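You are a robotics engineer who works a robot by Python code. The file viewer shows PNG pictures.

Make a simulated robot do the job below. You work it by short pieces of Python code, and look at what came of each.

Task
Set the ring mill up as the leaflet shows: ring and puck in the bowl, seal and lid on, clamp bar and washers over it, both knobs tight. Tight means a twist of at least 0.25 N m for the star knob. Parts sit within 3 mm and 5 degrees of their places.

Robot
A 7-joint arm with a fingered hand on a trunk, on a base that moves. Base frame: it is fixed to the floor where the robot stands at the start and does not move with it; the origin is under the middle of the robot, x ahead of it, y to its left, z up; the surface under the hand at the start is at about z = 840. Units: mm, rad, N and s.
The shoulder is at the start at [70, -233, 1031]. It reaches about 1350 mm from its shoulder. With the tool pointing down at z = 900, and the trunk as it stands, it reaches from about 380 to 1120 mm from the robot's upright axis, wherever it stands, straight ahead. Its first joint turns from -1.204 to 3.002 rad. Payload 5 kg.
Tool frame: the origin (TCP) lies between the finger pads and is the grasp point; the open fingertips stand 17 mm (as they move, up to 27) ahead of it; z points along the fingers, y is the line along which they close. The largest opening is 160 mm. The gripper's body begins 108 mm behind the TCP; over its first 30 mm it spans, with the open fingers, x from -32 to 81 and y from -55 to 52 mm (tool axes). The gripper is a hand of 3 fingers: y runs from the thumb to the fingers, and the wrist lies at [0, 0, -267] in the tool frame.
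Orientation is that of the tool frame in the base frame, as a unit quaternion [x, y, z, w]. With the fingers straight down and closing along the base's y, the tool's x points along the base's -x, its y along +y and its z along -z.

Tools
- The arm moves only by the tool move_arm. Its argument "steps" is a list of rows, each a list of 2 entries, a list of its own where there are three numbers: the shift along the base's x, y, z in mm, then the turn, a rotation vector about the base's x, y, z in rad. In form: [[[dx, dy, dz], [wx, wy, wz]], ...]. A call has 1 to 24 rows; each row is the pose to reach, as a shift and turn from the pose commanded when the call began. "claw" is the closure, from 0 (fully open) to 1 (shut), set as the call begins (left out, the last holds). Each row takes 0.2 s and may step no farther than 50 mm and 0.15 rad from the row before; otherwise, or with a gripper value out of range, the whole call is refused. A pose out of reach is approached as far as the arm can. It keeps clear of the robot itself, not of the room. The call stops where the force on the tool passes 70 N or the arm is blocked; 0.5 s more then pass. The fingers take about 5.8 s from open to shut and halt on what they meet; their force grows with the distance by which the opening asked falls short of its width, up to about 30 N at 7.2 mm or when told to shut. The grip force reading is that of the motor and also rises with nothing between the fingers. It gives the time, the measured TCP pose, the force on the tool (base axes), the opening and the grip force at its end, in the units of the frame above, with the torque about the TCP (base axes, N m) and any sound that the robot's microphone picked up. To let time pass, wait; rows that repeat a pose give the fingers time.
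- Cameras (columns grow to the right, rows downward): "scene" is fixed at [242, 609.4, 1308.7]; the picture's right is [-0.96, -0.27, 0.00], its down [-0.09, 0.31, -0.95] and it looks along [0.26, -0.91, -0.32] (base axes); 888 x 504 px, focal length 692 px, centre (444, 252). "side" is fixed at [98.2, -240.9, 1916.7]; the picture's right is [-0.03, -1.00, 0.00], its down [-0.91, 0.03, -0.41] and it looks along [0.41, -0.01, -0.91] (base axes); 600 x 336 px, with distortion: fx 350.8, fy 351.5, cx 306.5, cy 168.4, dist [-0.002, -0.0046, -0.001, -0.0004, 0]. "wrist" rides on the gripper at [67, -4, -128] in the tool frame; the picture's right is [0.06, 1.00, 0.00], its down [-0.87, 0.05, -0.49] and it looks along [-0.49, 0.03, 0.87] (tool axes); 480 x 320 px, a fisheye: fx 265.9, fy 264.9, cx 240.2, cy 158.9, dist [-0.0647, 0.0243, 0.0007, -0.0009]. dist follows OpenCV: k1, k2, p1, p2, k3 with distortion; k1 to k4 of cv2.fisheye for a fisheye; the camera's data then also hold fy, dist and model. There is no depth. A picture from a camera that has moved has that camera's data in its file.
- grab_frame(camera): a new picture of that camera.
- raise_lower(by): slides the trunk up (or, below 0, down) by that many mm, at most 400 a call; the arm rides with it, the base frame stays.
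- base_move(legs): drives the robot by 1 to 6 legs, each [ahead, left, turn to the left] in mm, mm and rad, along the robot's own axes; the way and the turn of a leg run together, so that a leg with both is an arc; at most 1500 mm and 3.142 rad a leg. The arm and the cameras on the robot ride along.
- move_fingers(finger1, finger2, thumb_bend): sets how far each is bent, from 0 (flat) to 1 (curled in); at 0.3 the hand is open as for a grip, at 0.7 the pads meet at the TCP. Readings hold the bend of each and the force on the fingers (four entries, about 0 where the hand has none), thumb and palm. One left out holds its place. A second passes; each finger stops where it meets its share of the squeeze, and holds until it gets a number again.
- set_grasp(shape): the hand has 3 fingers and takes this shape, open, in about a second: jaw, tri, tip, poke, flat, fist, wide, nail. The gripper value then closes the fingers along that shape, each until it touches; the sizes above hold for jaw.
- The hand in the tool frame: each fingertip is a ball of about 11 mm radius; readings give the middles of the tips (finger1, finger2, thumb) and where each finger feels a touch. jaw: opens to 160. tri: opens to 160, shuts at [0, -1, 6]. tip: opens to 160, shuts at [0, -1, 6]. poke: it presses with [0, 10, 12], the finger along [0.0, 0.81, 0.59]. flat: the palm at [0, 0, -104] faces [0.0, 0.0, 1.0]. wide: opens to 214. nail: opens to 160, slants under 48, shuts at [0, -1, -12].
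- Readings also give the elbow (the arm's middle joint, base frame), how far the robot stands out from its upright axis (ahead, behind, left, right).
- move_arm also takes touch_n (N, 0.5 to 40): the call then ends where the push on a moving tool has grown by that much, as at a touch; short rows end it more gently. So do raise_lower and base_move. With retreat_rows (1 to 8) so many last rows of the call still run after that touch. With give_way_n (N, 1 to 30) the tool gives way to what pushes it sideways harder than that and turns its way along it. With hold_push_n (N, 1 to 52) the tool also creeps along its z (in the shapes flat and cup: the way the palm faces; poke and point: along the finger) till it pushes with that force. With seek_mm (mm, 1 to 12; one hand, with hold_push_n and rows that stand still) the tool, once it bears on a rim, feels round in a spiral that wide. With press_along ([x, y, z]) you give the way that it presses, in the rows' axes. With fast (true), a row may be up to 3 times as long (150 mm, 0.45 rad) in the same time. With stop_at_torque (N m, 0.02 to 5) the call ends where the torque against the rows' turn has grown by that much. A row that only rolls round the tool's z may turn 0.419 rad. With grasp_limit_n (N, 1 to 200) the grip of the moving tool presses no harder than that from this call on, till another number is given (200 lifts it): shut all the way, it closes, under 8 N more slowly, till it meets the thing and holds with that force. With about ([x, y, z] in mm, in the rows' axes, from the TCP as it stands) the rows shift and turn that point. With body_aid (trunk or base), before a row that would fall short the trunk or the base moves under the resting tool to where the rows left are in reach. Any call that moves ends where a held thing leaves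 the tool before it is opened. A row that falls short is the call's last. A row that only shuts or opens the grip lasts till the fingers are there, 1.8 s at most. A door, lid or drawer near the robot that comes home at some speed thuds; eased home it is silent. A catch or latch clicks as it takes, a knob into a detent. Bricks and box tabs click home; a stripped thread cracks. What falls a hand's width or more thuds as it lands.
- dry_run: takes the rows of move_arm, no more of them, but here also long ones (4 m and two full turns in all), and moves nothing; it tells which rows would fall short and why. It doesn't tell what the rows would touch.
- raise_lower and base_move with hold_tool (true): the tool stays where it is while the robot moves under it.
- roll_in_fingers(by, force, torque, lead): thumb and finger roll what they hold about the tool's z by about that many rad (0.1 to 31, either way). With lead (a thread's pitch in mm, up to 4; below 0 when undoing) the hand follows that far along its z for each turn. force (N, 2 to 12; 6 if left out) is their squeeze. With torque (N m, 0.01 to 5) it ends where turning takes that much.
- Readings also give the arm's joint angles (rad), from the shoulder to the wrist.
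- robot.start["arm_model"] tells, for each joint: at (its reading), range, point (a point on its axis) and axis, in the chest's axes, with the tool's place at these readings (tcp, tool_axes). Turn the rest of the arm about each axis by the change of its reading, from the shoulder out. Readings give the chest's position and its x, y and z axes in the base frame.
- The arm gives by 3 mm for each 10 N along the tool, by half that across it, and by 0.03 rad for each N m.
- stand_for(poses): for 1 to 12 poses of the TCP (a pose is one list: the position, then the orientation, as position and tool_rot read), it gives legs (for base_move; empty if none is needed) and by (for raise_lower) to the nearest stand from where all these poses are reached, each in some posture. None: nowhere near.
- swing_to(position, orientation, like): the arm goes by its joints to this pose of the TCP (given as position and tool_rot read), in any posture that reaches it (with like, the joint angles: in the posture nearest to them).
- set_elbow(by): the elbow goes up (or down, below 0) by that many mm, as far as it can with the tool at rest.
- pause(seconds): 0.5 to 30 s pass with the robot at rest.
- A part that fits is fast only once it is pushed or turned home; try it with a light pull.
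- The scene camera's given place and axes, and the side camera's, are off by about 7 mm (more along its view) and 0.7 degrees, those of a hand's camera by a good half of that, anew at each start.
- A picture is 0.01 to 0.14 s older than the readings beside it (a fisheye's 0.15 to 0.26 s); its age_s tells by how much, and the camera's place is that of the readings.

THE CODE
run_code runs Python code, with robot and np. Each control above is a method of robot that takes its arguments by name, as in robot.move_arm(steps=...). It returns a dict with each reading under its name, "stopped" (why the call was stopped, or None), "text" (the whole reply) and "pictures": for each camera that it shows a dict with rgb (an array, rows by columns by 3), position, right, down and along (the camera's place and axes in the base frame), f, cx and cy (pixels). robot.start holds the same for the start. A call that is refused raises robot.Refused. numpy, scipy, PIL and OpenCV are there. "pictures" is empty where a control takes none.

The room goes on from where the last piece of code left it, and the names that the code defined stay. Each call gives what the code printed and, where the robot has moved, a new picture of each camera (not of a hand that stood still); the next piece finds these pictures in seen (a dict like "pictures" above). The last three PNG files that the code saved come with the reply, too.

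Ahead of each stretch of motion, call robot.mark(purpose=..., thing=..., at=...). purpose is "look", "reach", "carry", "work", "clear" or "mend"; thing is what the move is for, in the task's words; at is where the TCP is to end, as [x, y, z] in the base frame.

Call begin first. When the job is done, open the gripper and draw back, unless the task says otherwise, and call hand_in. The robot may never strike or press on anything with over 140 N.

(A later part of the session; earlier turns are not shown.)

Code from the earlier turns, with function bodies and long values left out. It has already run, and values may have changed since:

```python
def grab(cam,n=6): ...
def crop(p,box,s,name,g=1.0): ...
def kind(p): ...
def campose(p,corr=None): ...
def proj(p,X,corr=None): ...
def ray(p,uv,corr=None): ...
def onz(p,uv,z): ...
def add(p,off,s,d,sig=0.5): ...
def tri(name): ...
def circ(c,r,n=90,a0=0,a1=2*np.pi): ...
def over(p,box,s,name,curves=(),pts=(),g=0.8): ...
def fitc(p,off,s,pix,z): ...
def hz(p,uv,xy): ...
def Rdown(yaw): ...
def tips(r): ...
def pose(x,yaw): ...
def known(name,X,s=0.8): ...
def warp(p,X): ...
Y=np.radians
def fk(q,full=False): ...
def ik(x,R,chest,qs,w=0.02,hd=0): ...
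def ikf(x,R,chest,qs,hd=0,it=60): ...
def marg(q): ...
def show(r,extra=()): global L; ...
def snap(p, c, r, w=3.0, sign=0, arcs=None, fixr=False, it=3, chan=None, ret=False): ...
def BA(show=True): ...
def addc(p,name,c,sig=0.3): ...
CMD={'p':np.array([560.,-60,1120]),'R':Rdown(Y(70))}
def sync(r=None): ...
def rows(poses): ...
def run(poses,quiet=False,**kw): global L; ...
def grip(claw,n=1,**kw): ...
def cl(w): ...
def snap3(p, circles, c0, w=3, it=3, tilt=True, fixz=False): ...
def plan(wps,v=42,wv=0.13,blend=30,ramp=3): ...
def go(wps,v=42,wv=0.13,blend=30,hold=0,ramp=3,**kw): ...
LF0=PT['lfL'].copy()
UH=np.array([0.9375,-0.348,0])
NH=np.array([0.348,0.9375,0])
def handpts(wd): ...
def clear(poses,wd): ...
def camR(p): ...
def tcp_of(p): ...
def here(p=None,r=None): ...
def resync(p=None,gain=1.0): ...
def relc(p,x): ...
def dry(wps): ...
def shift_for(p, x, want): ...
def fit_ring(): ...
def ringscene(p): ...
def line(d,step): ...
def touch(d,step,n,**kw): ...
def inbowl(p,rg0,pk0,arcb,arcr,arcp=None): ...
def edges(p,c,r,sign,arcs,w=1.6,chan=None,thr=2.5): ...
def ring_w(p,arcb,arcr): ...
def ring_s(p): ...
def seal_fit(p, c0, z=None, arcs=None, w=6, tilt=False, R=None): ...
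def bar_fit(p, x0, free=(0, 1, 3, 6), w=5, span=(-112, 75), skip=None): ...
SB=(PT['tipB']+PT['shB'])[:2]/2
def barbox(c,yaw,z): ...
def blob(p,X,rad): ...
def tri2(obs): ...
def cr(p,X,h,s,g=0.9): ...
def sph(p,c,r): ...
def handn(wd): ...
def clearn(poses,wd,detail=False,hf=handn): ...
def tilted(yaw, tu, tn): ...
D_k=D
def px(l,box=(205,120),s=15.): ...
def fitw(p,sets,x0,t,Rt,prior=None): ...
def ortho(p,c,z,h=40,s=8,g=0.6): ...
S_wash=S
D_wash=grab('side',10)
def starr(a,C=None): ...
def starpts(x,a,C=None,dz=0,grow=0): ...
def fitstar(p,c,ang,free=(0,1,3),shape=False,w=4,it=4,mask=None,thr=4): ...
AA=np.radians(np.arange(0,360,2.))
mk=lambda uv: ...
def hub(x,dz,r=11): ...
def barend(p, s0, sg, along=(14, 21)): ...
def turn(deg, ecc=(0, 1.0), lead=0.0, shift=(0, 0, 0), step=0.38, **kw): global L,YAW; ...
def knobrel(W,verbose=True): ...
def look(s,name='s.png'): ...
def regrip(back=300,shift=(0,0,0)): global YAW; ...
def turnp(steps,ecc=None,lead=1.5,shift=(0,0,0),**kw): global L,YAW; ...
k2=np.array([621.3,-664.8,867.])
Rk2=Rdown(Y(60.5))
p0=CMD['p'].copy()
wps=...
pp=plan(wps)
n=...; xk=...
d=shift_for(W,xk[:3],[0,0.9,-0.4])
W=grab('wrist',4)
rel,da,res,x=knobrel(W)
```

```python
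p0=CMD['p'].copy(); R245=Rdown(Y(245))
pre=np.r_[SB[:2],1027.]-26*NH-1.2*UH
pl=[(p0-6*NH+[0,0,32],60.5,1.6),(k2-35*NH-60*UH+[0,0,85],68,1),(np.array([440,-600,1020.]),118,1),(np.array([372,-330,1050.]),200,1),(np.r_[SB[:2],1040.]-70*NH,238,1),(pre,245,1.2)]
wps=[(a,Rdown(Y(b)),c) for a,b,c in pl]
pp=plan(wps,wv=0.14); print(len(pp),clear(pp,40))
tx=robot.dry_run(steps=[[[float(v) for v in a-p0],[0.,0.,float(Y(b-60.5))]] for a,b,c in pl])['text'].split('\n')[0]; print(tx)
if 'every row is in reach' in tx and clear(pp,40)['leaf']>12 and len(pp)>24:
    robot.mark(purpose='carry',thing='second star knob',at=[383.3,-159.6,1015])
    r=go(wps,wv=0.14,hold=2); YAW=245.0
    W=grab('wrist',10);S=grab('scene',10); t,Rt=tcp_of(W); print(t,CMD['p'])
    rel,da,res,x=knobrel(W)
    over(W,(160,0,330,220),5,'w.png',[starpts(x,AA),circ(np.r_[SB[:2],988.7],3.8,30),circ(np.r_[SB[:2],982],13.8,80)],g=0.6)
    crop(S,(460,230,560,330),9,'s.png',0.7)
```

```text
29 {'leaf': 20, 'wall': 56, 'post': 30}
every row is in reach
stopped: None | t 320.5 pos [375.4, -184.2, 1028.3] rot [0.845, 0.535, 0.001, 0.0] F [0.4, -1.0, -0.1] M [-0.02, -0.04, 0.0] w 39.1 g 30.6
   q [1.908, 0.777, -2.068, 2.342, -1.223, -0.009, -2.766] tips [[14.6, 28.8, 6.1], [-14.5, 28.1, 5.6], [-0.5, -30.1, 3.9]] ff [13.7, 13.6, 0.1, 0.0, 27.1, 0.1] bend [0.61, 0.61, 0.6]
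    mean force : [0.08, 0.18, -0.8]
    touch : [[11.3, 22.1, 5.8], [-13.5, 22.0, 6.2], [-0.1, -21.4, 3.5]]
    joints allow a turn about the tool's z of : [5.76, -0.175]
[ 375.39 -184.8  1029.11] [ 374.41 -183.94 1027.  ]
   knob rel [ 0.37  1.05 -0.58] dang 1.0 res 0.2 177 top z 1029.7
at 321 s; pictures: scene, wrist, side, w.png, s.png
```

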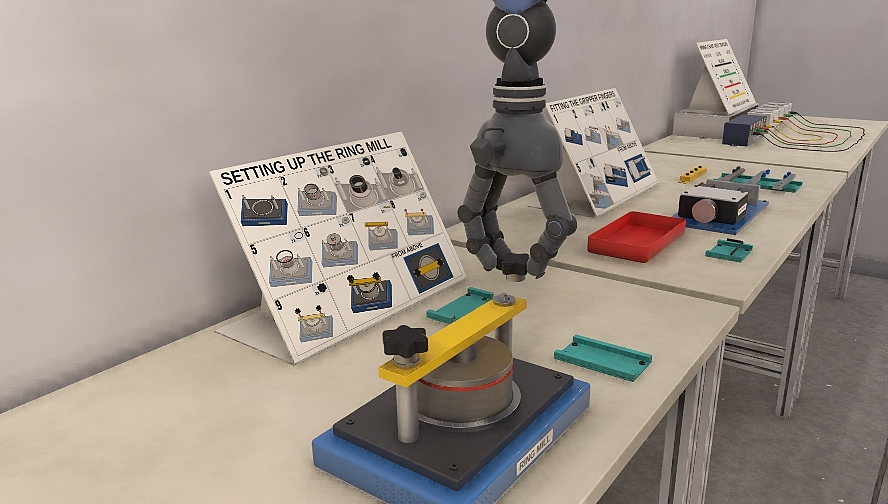

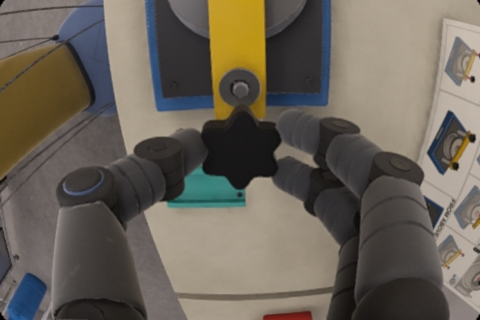

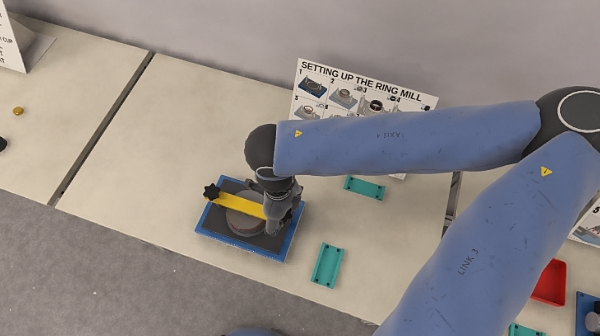

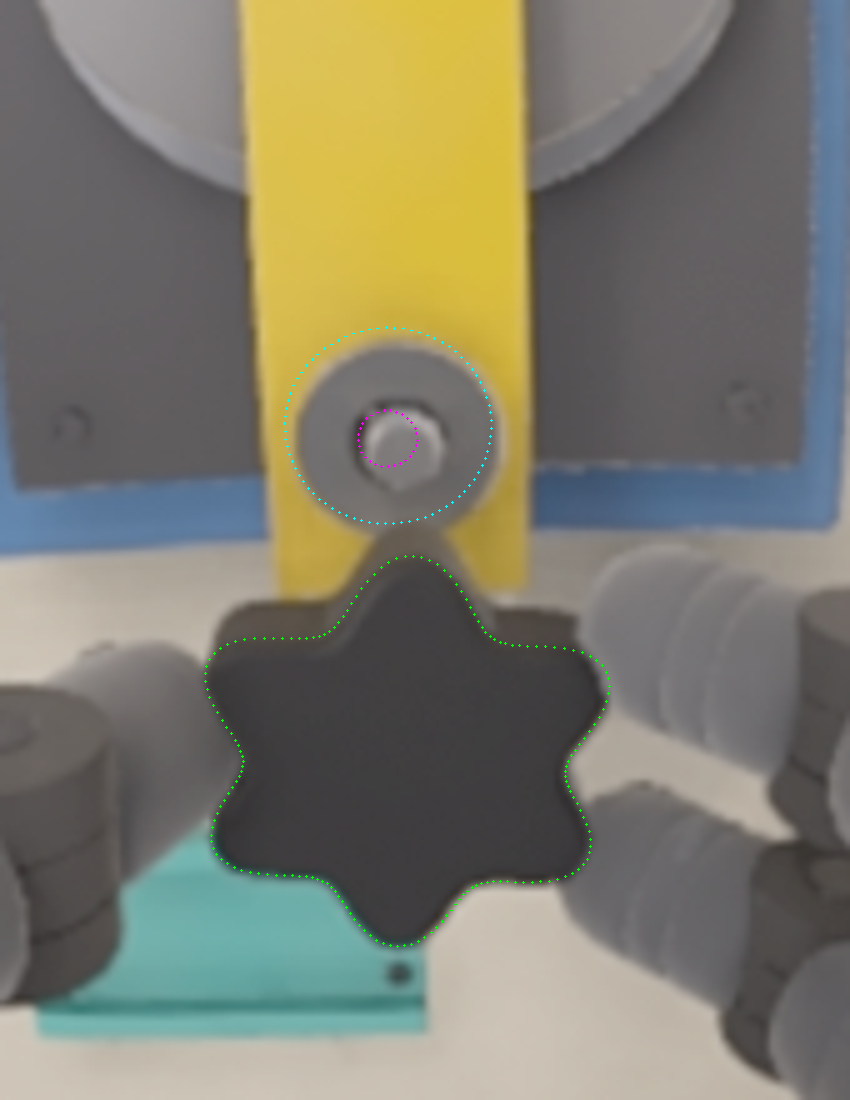

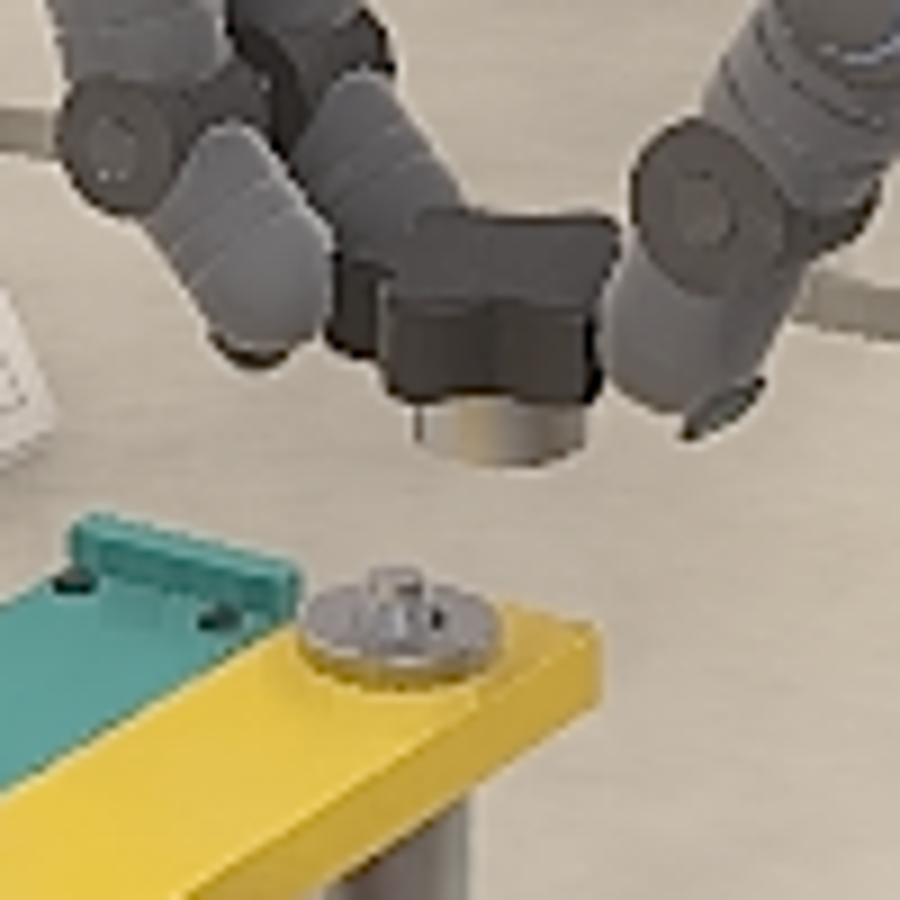

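```python
x6,_,res,n=fitstar(W,x[:3],np.degrees(x[3]),free=range(6),mask=mk); print(x6[:3],np.degrees(x6[3:]),res,n,relc(W,x6[:3]))
sB,rs,res,n=snap(W,onz(W,(240.8,89.5),985),5,2,sign=-1); print('stud',sB,rs,res,n)
cw,rw,res2,n=snap(W,onz(W,(240.3,88),982),13.8,3,sign=1,chan=(1,0,-1),arcs=[(-70,210)]); print('washer',cw,rw,res2,n)
d=sB[:2]-x[:2]+1.2*NH[:2]-0.4*UH[:2]; print(d)
if res<0.3 and abs(np.linalg.norm(d)-25)<4:
    xy=CMD['p'][:2]+d
    r=go([(np.r_[xy,1022.],None),(np.r_[xy,1018.],None,1.5)],v=10,ramp=1,blend=4,hold=1)
    W=grab('wrist',6);S=grab('scene',10); t,Rt=tcp_of(W); print(t,CMD['p'])
    over(S,(475,255,535,325),15,'s.png',[circ(np.r_[SB[:2],991],11.7,60),circ(np.r_[SB[:2],988.7],3.8,30),circ(np.r_[SB[:2],982],13.8,80)],g=0.6)
    over(S_wash,(475,255,535,325),15,'s0.png',[circ(np.r_[SB[:2],988.7],3.8,30),circ(np.r_[SB[:2],982],5,30)],g=0.6)
```

```text
[ 376.5  -184.97 1029.65] [-114.55    0.18    0.56] 0.2 222 [ 0.33  1.07 -0.53]
stud [ 385.63 -162.86  985.  ] 5.22 0.15 120
washer [ 385.24 -162.34  982.  ] 14.16 0.1 94
[ 9.18 23.33]
stopped: None | t 321.6 pos [384.1, -160.4, 1017.9] rot [0.845, 0.534, 0.0, -0.001] F [0.3, 0.6, -0.6] M [0.01, 0.01, 0.03] w 39.1 g 30.3
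   q [1.878, 0.724, -2.056, 2.311, -1.215, -0.016, -2.744] tips [[14.6, 28.8, 6.1], [-14.5, 28.1, 5.6], [-0.5, -30.1, 3.9]] ff [13.5, 13.5, 0.1, 0.1, 27.2, 0.0] bend [0.61, 0.61, 0.6]
    touch : [[11.8, 22.2, 6.1], [-13.1, 22.0, 6.3], [0.0, -21.0, 3.8]]
    joints allow a turn about the tool's z of : [5.76, -0.175]
[ 383.45 -161.45 1018.07] [ 383.58 -160.61 1018.  ]
at 322 s; pictures: scene, wrist, side, s.png, s0.png
```

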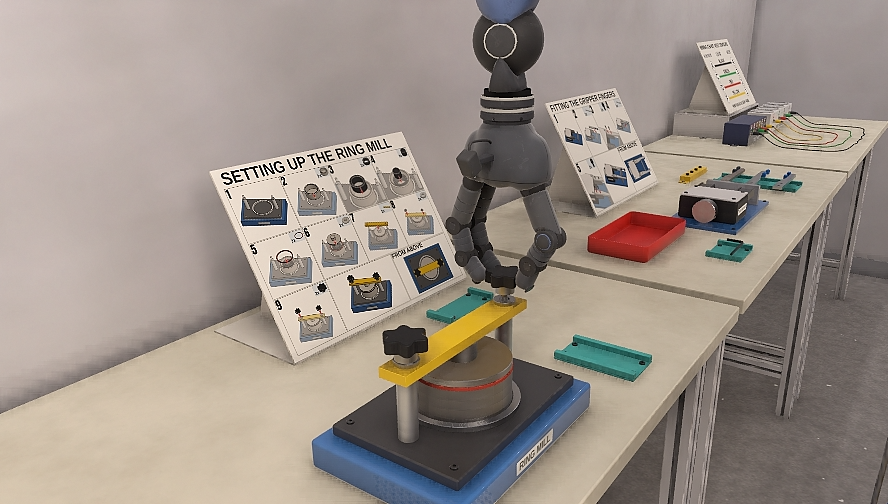

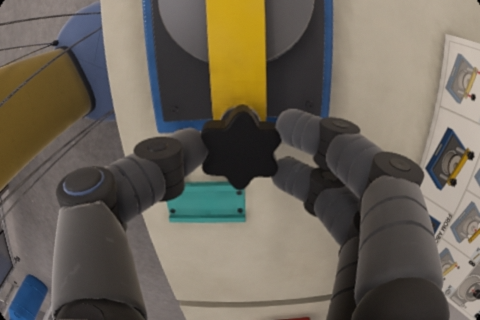

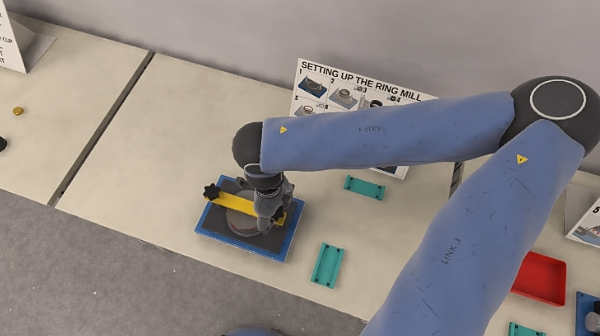

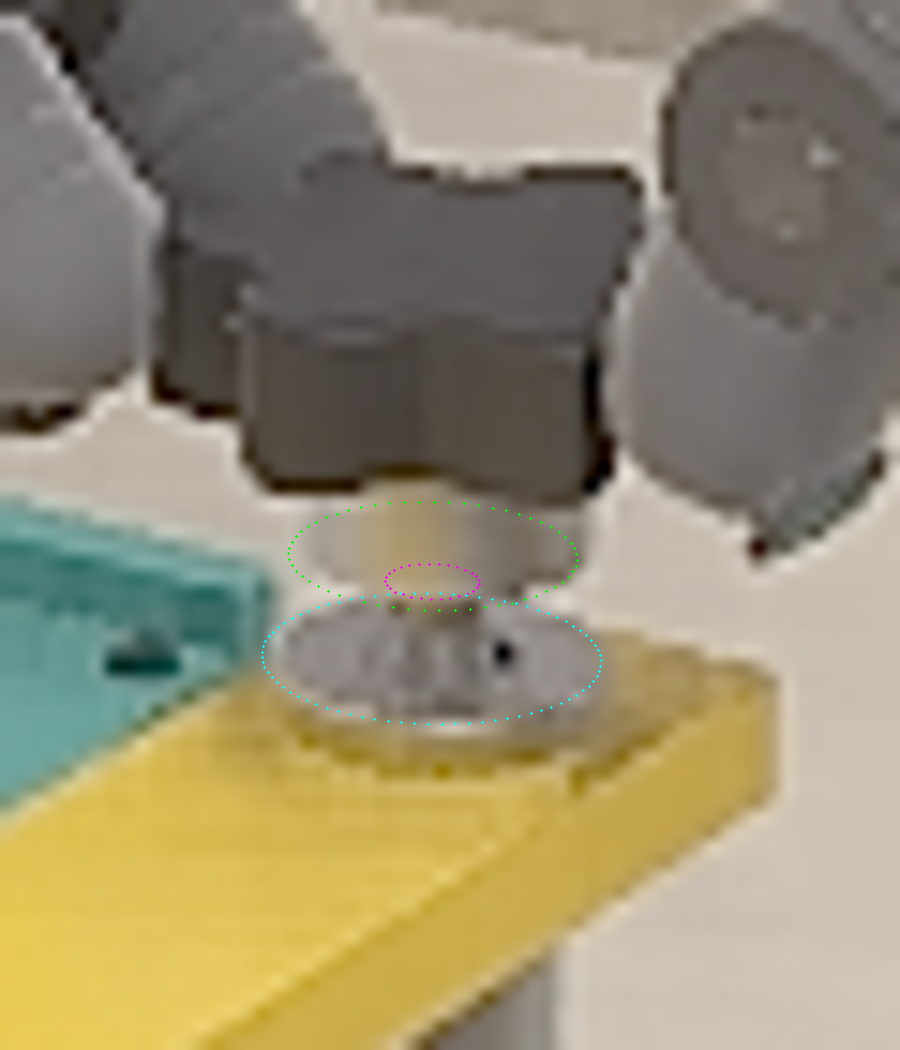

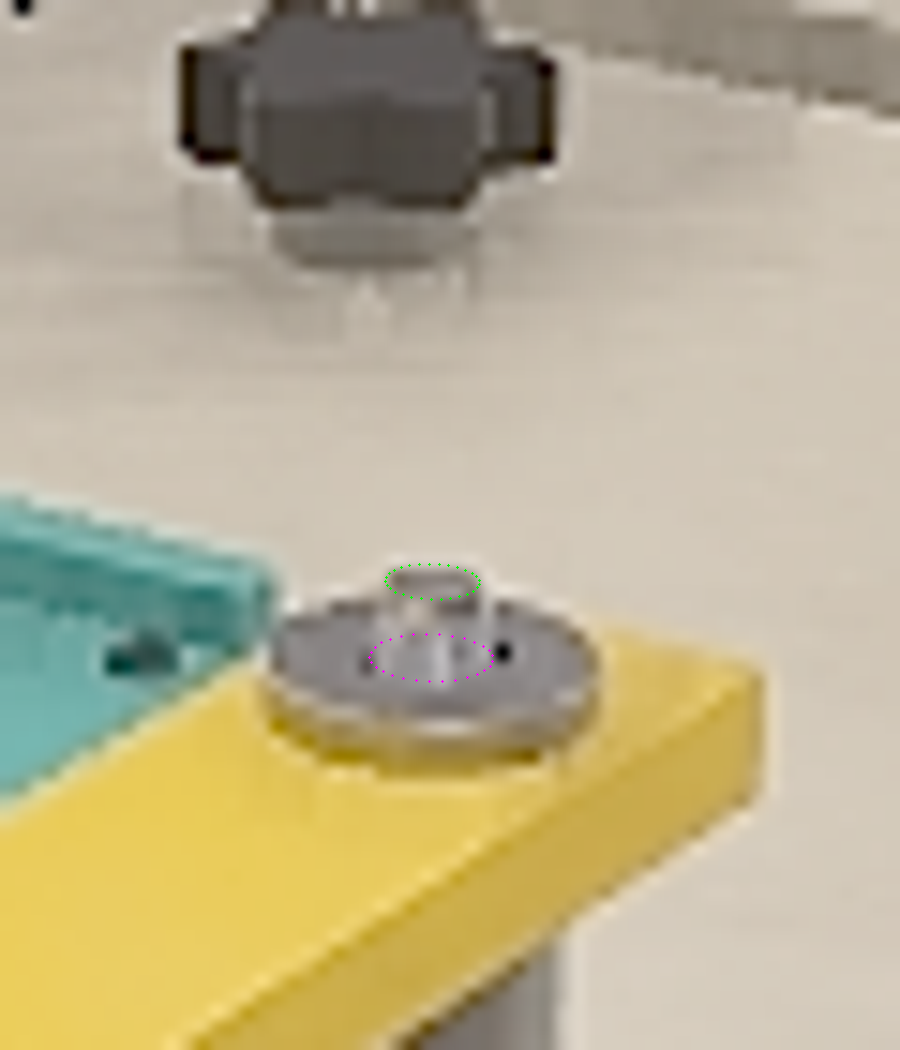

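```python
p1=CMD['p']+np.array([0.9,0.2,0])
ps=[(p1+np.array([0,0,-dz]),CMD['R']) for dz in [0.5,2,3.5,5,6.5,8,9.5]]
r=run(ps,touch_n=3.0); CMD['p'][:2]=p1[:2]
SS=[look(SB)]; W=grab('wrist',4); knobrel(W); print(tcp_of(W)[0],CMD['p'])
```

```text
stopped: stopped in row 3: the force on the tool changed by as much as was asked; the commanded pose now lies on the row's line, as far along as the tool got | t 322.8 pos [383.8, -159.7, 1015.3] rot [0.845, 0.536, 0.002, 0.0] F [-2.4, 1.3, -2.0] M [-0.04, -0.04, -0.02] w 39.0 g 29.6
   q [1.874, 0.723, -2.056, 2.309, -1.215, -0.023, -2.744] tips [[14.6, 28.8, 6.1], [-14.5, 28.1, 5.6], [-0.5, -30.1, 3.9]] ff [13.4, 13.3, 0.0, 0.0, 29.5, 0.0] bend [0.61, 0.61, 0.6]
    touch : [[12.5, 22.0, 5.4], [-12.3, 22.5, 5.9], [0.1, -22.4, 3.8]]
    joints allow a turn about the tool's z of : [5.76, -0.175]
    stopped in row 3 : the force on the tool changed by as much as was asked; the commanded pose now lies on the row's line, as far along as the tool got
   knob rel [ 0.51  0.74 -0.63] dang 0.8 res 0.2 177 top z 1017.2
[ 384.92 -161.   1016.6 ] [ 384.48 -160.41 1015.3 ]
at 323 s; pictures: scene, wrist, side, s.png
```

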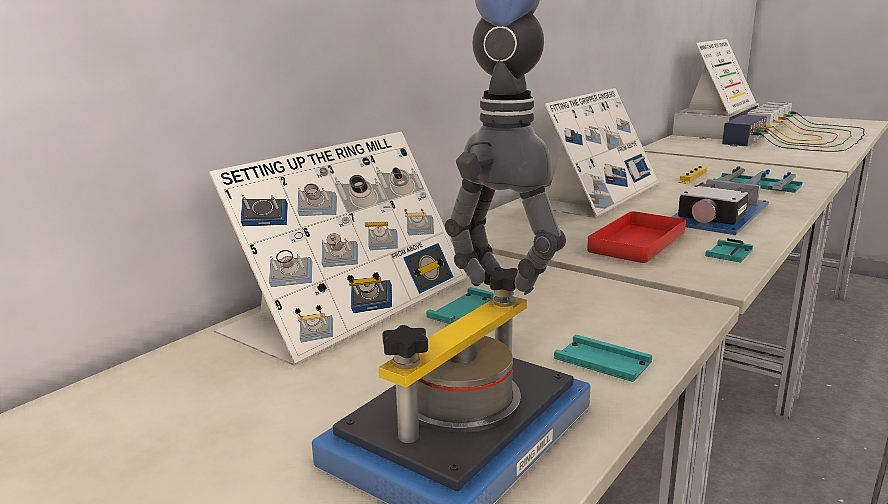

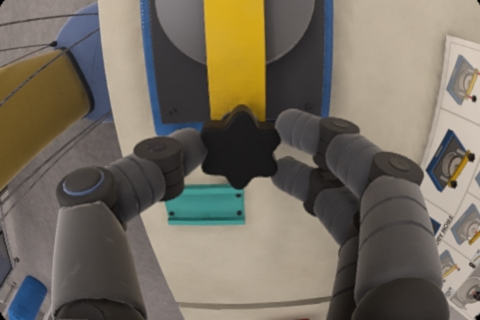

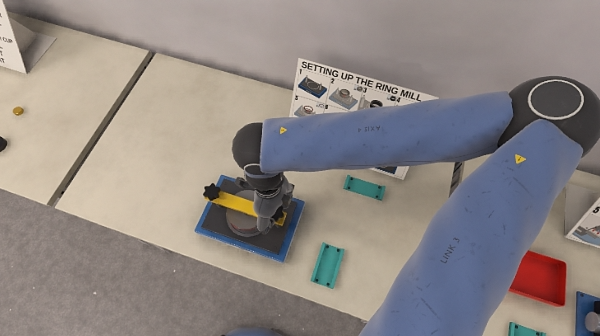

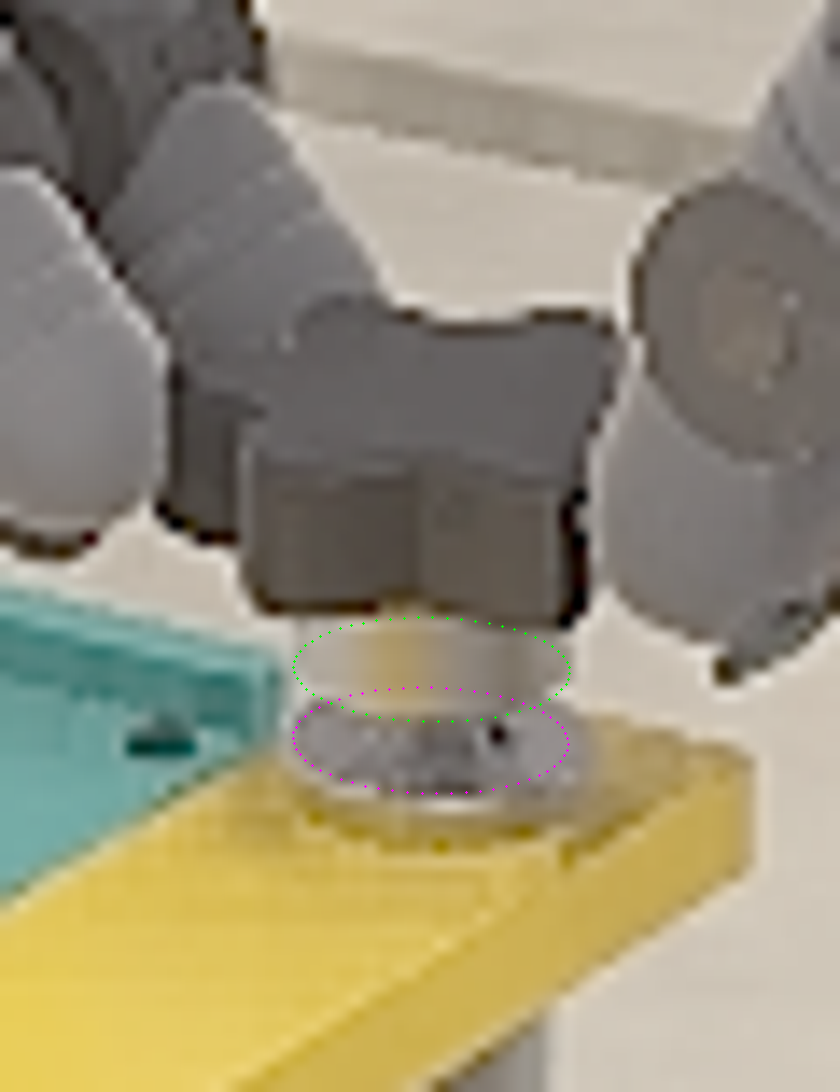

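```python
robot.mark(purpose='work',thing='second star knob',at=[384.0,-160.5,1010])
r=turn(-322,ecc=(0.3,1.2),shift=(-0.6,0.4,0),lead=1.5,hold_push_n=3,stop_at_torque=0.3)
SS.append(look(SB)); W=grab('wrist',4); knobrel(W)
```

```text
stopped: None | t 327.8 pos [385.1, -160.9, 1015.4] rot [0.623, 0.782, 0.002, 0.0] F [-3.1, 6.4, 0.4] M [0.04, -0.05, 0.02] w 38.2 g 30.4
   q [1.628, 0.785, -1.738, 2.302, -1.449, -0.063, 2.854] tips [[15.8, 27.9, 5.9], [-14.5, 28.1, 5.6], [-0.5, -30.1, 3.9]] ff [15.2, 14.0, 0.0, 0.0, 30.0, 0.1] bend [0.61, 0.61, 0.6]
    touch : [[12.6, 20.3, 6.0], [-11.7, 21.7, 6.7], [-0.1, -21.7, 4.5]]
    joints allow a turn about the tool's z of : [0.175, -5.76]
   turned -322 yaw -77.0 CMD [ 384.   -160.81 1015.4 ]
   knob rel [ 0.49  0.45 -0.42] dang 0.8 res 0.19 174 top z 1014.9
at 328 s; pictures: scene, wrist, side, s.png
```

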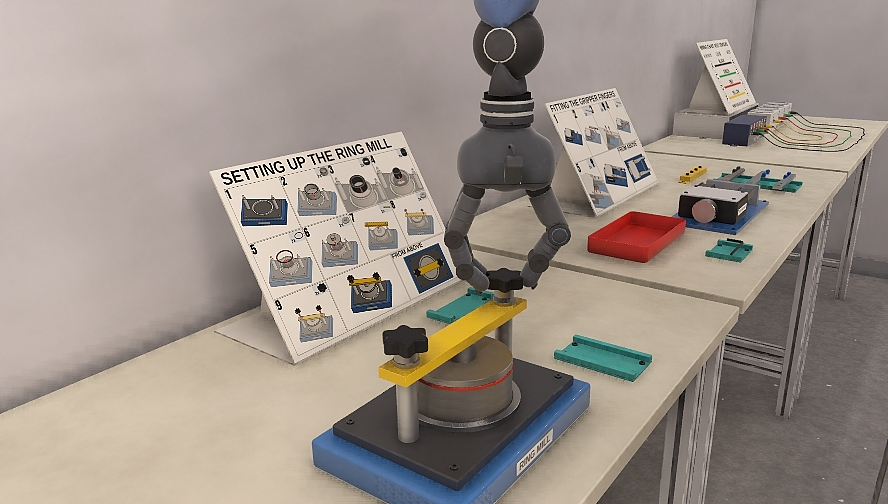

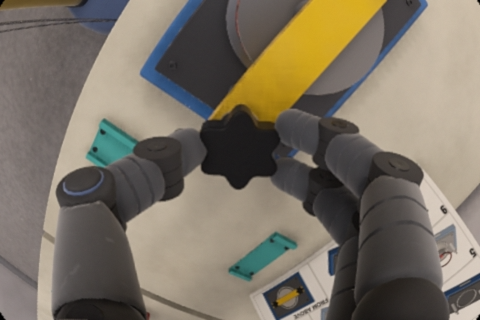

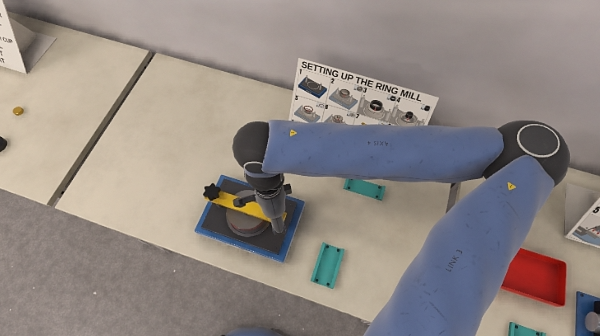

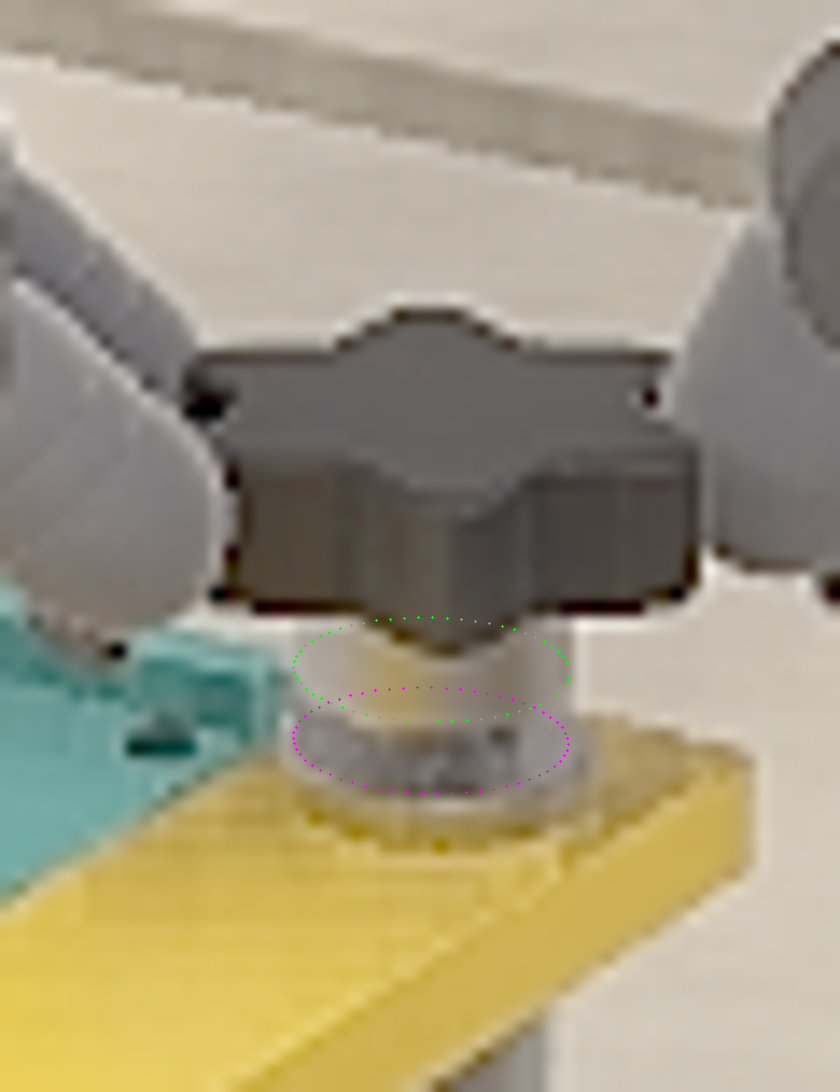

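```python
ECC=(0.2,1.3)
for i in range(3):
    regrip(shift=(0,0,0) if i==0 else (0.8,-0.9,0))
    r=turnp([Y(300)/14*.5]+[Y(300)/14]*13+[Y(300)/14*.5],shift=(-0.8,0.9,0),stop_at_torque=0.2)
    if r['stopped']: break
SS.append(look(SB)); W=grab('wrist',4); knobrel(W)
```

```text
stopped: None | t 333.8 pos [384.5, -159.6, 1013.0] rot [0.93, 0.366, -0.001, 0.0] F [-0.8, 1.2, 0.3] M [0.01, 0.01, -0.01] w 55.2 g 0.0
   q [1.831, 0.735, -2.005, 2.304, -1.257, -0.03, -2.37] tips [[15.0, 37.3, 5.8], [-14.6, 37.5, 6.2], [-0.3, -39.4, 4.9]] ff [0.0, 0.0, 0.0, 0.0, 0.1, 0.1] bend [0.56, 0.56, 0.56]
    joints allow a turn about the tool's z of : [5.411, -0.524]
   turned 300 yaw 223.0 CMD [ 384.19 -159.5  1015.4 ]
   knob rel [ 0.11  0.72 -2.33] dang 2.2 res 0.2 175 top z 1017.0
stopped: None | t 338.8 pos [384.9, -158.6, 1012.0] rot [0.625, 0.781, 0.0, -0.001] F [0.1, 0.7, 0.5] M [0.03, -0.06, 0.0] w 36.9 g 29.9
   q [1.803, 0.745, -1.972, 2.307, -1.279, -0.037, 2.873] tips [[14.9, 28.0, 6.6], [-14.6, 29.8, 5.9], [0.0, -29.0, 4.7]] ff [13.5, 14.5, 0.0, 0.1, 28.1, 0.0] bend [0.61, 0.6, 0.61]
    touch : [[12.1, 22.3, 6.6], [-12.8, 22.4, 6.3], [0.0, -21.6, 4.9]]
    joints allow a turn about the tool's z of : [0.175, -5.76]
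   turned -300.0 yaw -77.0 CMD [ 382.92 -159.6  1014.67]
stopped: None | t 343.4 pos [384.3, -157.9, 1013.9] rot [0.931, 0.365, -0.002, 0.001] F [-0.3, 0.6, -0.7] M [-0.02, 0.02, -0.02] w 54.3 g 0.1
   q [1.923, 0.693, -2.129, 2.309, -1.157, -0.016, -2.354] tips [[14.8, 37.7, 6.3], [-15.4, 37.6, 7.1], [-0.2, -38.5, 4.3]] ff [0.0, 0.0, 0.0, 0.0, 0.1, 0.1] bend [0.56, 0.56, 0.56]
    joints allow a turn about the tool's z of : [5.411, -0.524]
   turned 300 yaw 223.0 CMD [ 383.91 -159.2  1014.67]
   knob rel [-0.25  1.47 -1.77] dang 4.1 res 0.2 177 top z 1015.3
stopped: None | t 347.7 pos [384.8, -160.2, 1010.2] rot [0.597, 0.802, 0.0, -0.001] F [-1.6, -3.1, 0.0] M [0.03, -0.04, 0.08] w 36.7 g 29.7
   q [1.808, 0.74, -1.983, 2.306, -1.272, -0.038, 2.803] tips [[15.7, 29.3, 5.8], [-15.0, 28.7, 5.9], [-0.5, -29.1, 3.7]] ff [12.0, 14.5, 0.0, 0.0, 30.5, 0.1] bend [0.61, 0.61, 0.61]
    touch : [[9.8, 23.3, 6.5], [-14.5, 21.0, 5.7], [-0.6, -20.7, 3.6]]
    joints allow a turn about the tool's z of : [0.175, -5.76]
   turned -300.0 yaw -72.9 CMD [ 382.89 -159.78 1013.77]
stopped: None | t 352.3 pos [384.8, -160.1, 1012.0] rot [0.917, 0.399, 0.0, -0.001] F [-0.9, 0.0, 0.4] M [0.01, 0.01, -0.05] w 53.7 g 0.1
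   q [1.918, 0.698, -2.131, 2.307, -1.154, -0.019, -2.433] tips [[15.5, 38.3, 6.5], [-15.1, 38.0, 7.1], [0.5, -39.0, 4.7]] ff [0.0, 0.1, 0.0, 0.0, 0.0, 0.1] bend [0.56, 0.56, 0.56]
    joints allow a turn about the tool's z of : [5.411, -0.524]
   turned 300 yaw 227.1 CMD [ 383.79 -159.37 1013.77]
   knob rel [-0.15  1.59 -0.24] dang -2.9 res 0.2 173 top z 1012.2
stopped: None | t 357.3 pos [384.3, -159.8, 1010.3] rot [0.598, 0.802, 0.001, 0.001] F [-3.4, -0.1, -0.6] M [0.05, -0.03, 0.04] w 37.8 g 30.1
   q [1.799, 0.744, -1.977, 2.306, -1.276, -0.045, 2.801] tips [[15.5, 28.8, 6.4], [-14.1, 28.6, 5.0], [-0.2, -28.1, 4.6]] ff [11.8, 14.6, 0.1, 0.0, 30.2, 0.0] bend [0.61, 0.61, 0.61]
    touch : [[10.3, 24.1, 5.7], [-14.5, 21.2, 6.3], [-1.2, -21.4, 3.6]]
    joints allow a turn about the tool's z of : [0.175, -5.76]
   turned -300.0 yaw -72.9 CMD [ 382.87 -159.97 1012.41]
   knob rel [ 0.07  1.58 -2.08] dang -4.8 res 0.2 173 top z 1013.7
at 357 s; pictures: scene, wrist, side, s.png
```

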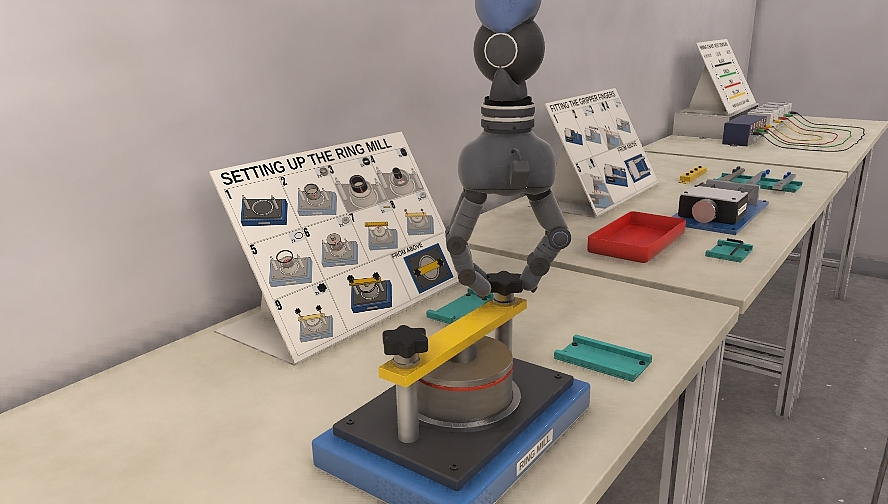

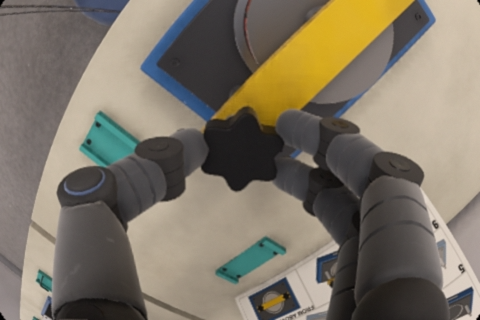

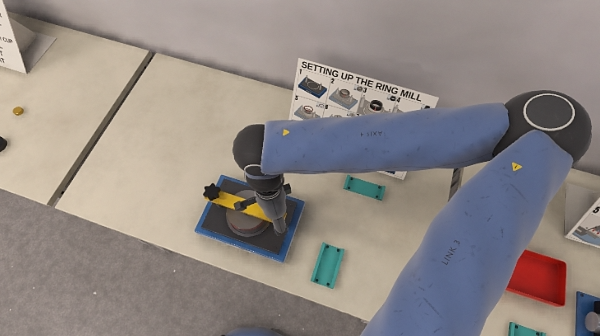

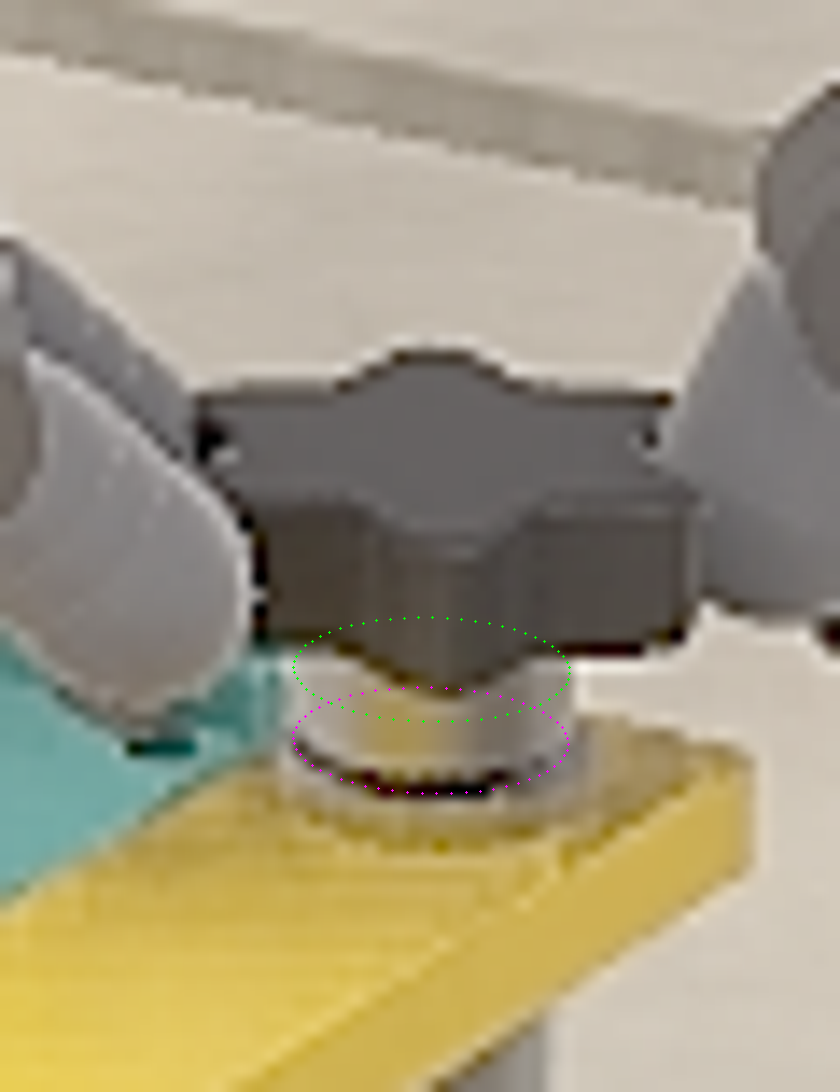

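```python
grip(cl(55),1,quiet=True)
turn(300,ecc=ECC,shift=(0.7,-0.9,0.3))
grip(1.0,2,quiet=True)
st=[.19,.38,.38,.38,.38,.36,.32,.28,.24,.21,.19,.18,.17,.17,.16,.16,.15,.15,.14,.14,.13,.12,.11,.10]; print(np.degrees(sum(st)))
r=turnp(st,shift=(-1.0,0.7,0),stop_at_torque=0.18)
SS.append(look(SB)); W=grab('wrist',4); rel,da,res,x0=knobrel(W)
```

```text
stopped: None | t 361.9 pos [385.7, -159.8, 1009.9] rot [0.917, 0.399, 0.001, 0.002] F [0.0, 0.0, 0.1] M [-0.01, -0.02, 0.0] w 55.0 g 0.2
   q [1.922, 0.693, -2.138, 2.307, -1.148, -0.024, -2.431] tips [[15.5, 38.2, 6.0], [-14.1, 37.7, 5.6], [-0.3, -38.6, 5.5]] ff [0.0, 0.1, 0.0, 0.0, 0.1, 0.0] bend [0.56, 0.56, 0.56]
    joints allow a turn about the tool's z of : [5.411, -0.524]
   turned 300 yaw 227.1 CMD [ 383.67 -159.55 1012.71]
297.36509567289727
stopped: stopped in row 23: the torque grew by the amount asked; the commanded pose is now the measured one | t 368.5 pos [383.4, -160.9, 1008.0] rot [0.464, 0.886, 0.005, 0.004] F [-2.1, 0.9, 0.7] M [-0.01, -0.08, -0.07] w 37.4 g 29.8
   q [1.805, 0.745, -1.986, 2.313, -1.267, -0.054, 2.485] tips [[15.2, 28.2, 6.3], [-15.0, 27.7, 6.5], [-0.3, -28.9, 4.2]] ff [11.3, 15.7, 0.0, 0.0, 27.6, 0.1] bend [0.62, 0.61, 0.6]
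    touch : [[9.2, 24.2, 6.0], [-14.4, 20.9, 5.7], [-0.7, -21.0, 3.8]]
    joints allow a turn about the tool's z of : [0.524, -5.411]
    stopped in row 23 : the torque grew by the amount asked; the commanded pose is now the measured one
   turned -282.4 yaw -55.3 CMD [ 382.85 -160.53 1011.53]
   knob rel [-0.05  1.67 -2.36] dang -6.7 res 0.2 162 top z 1011.4
at 368 s; pictures: scene, wrist, side, s.png
```

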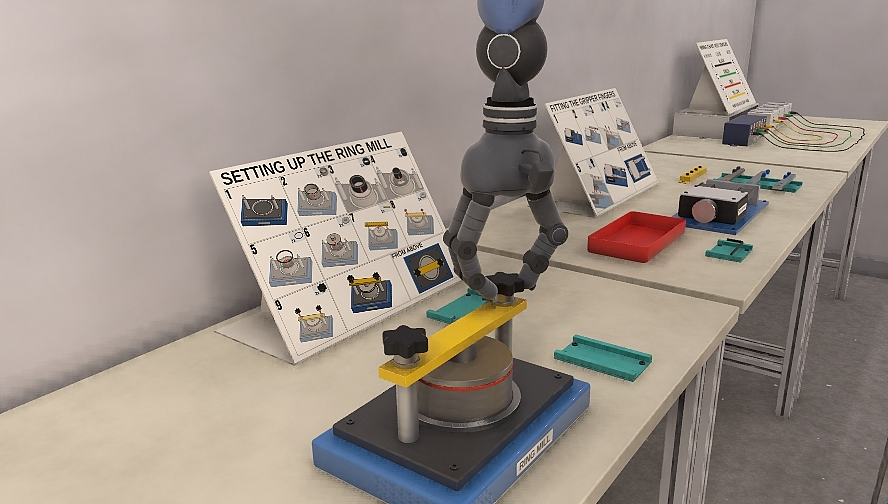

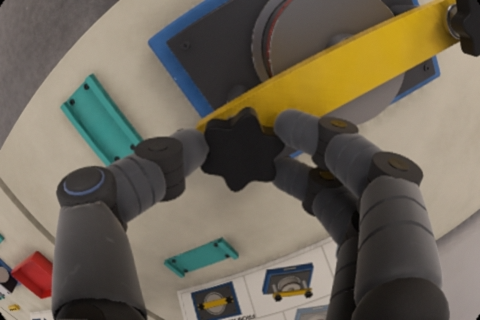

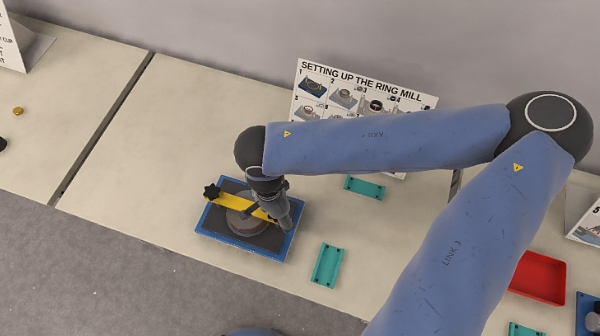

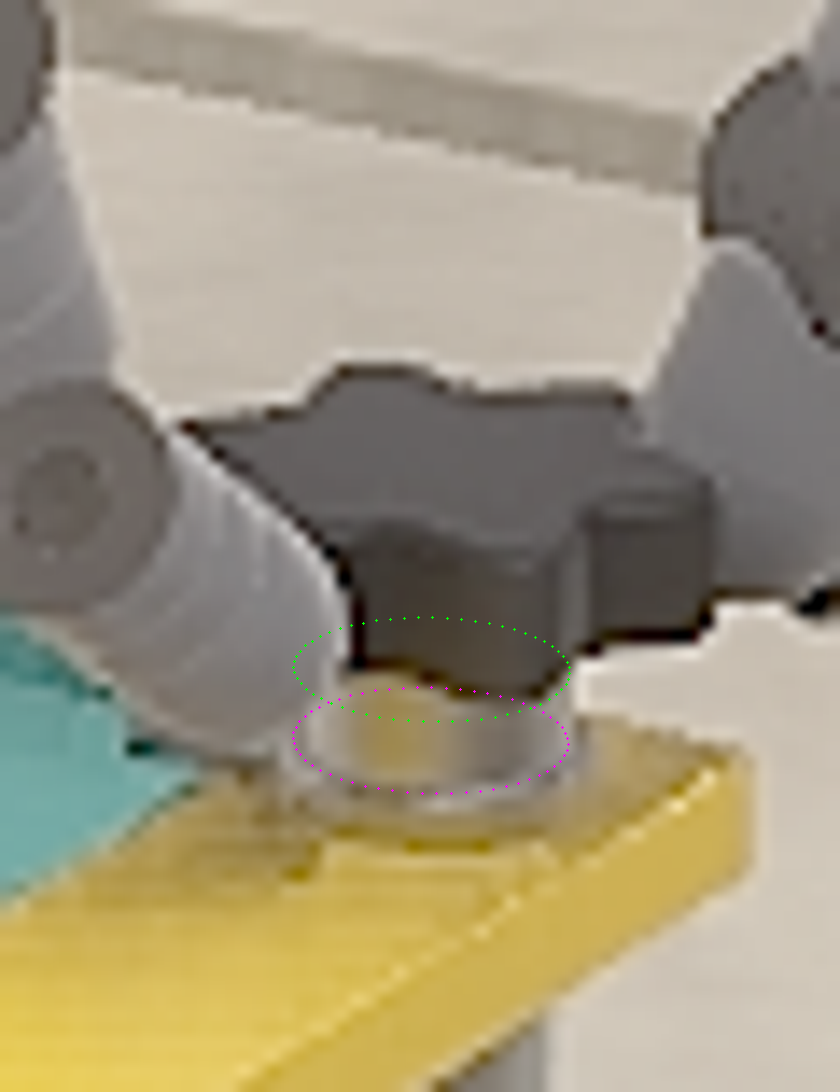

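```python
r=turnp([.04]*11,stop_at_torque=0.52)
W=grab('wrist',4); rel,da,res,x1=knobrel(W); print('knob turned',np.degrees(x1[3]-x0[3]))
S=grab('scene',8); crop(S,(365,250,565,450),5,'s.png',0.8)
```

```text
stopped: stopped in row 7: the torque grew by the amount asked; the commanded pose is now the measured one | t 371.8 pos [383.6, -160.5, 1008.0] rot [0.563, 0.827, 0.004, 0.002] F [0.2, 3.3, -0.5] M [0.01, -0.06, 0.32] w 37.4 g 30.0
   q [1.803, 0.747, -1.983, 2.313, -1.267, -0.056, 2.714] tips [[15.2, 28.2, 6.3], [-14.8, 28.3, 6.2], [-0.3, -28.9, 4.2]] ff [15.5, 16.6, 0.0, 0.1, 26.6, 0.0] bend [0.62, 0.61, 0.6]
    touch : [[8.6, 23.5, 5.9], [-13.9, 20.9, 6.1], [-0.4, -20.5, 4.2]]
    joints allow a turn about the tool's z of : [0.175, -5.76]
    stopped in row 7 : the torque grew by the amount asked; the commanded pose is now the measured one
   turned -13.2 yaw -68.5 CMD [ 382.67 -160.29 1011.48]
   knob rel [-0.27  1.62 -2.14] dang -5.4 res 0.2 169 top z 1011.2
knob turned -11.809543679198079
at 372 s; pictures: scene, wrist, side, s.png
```

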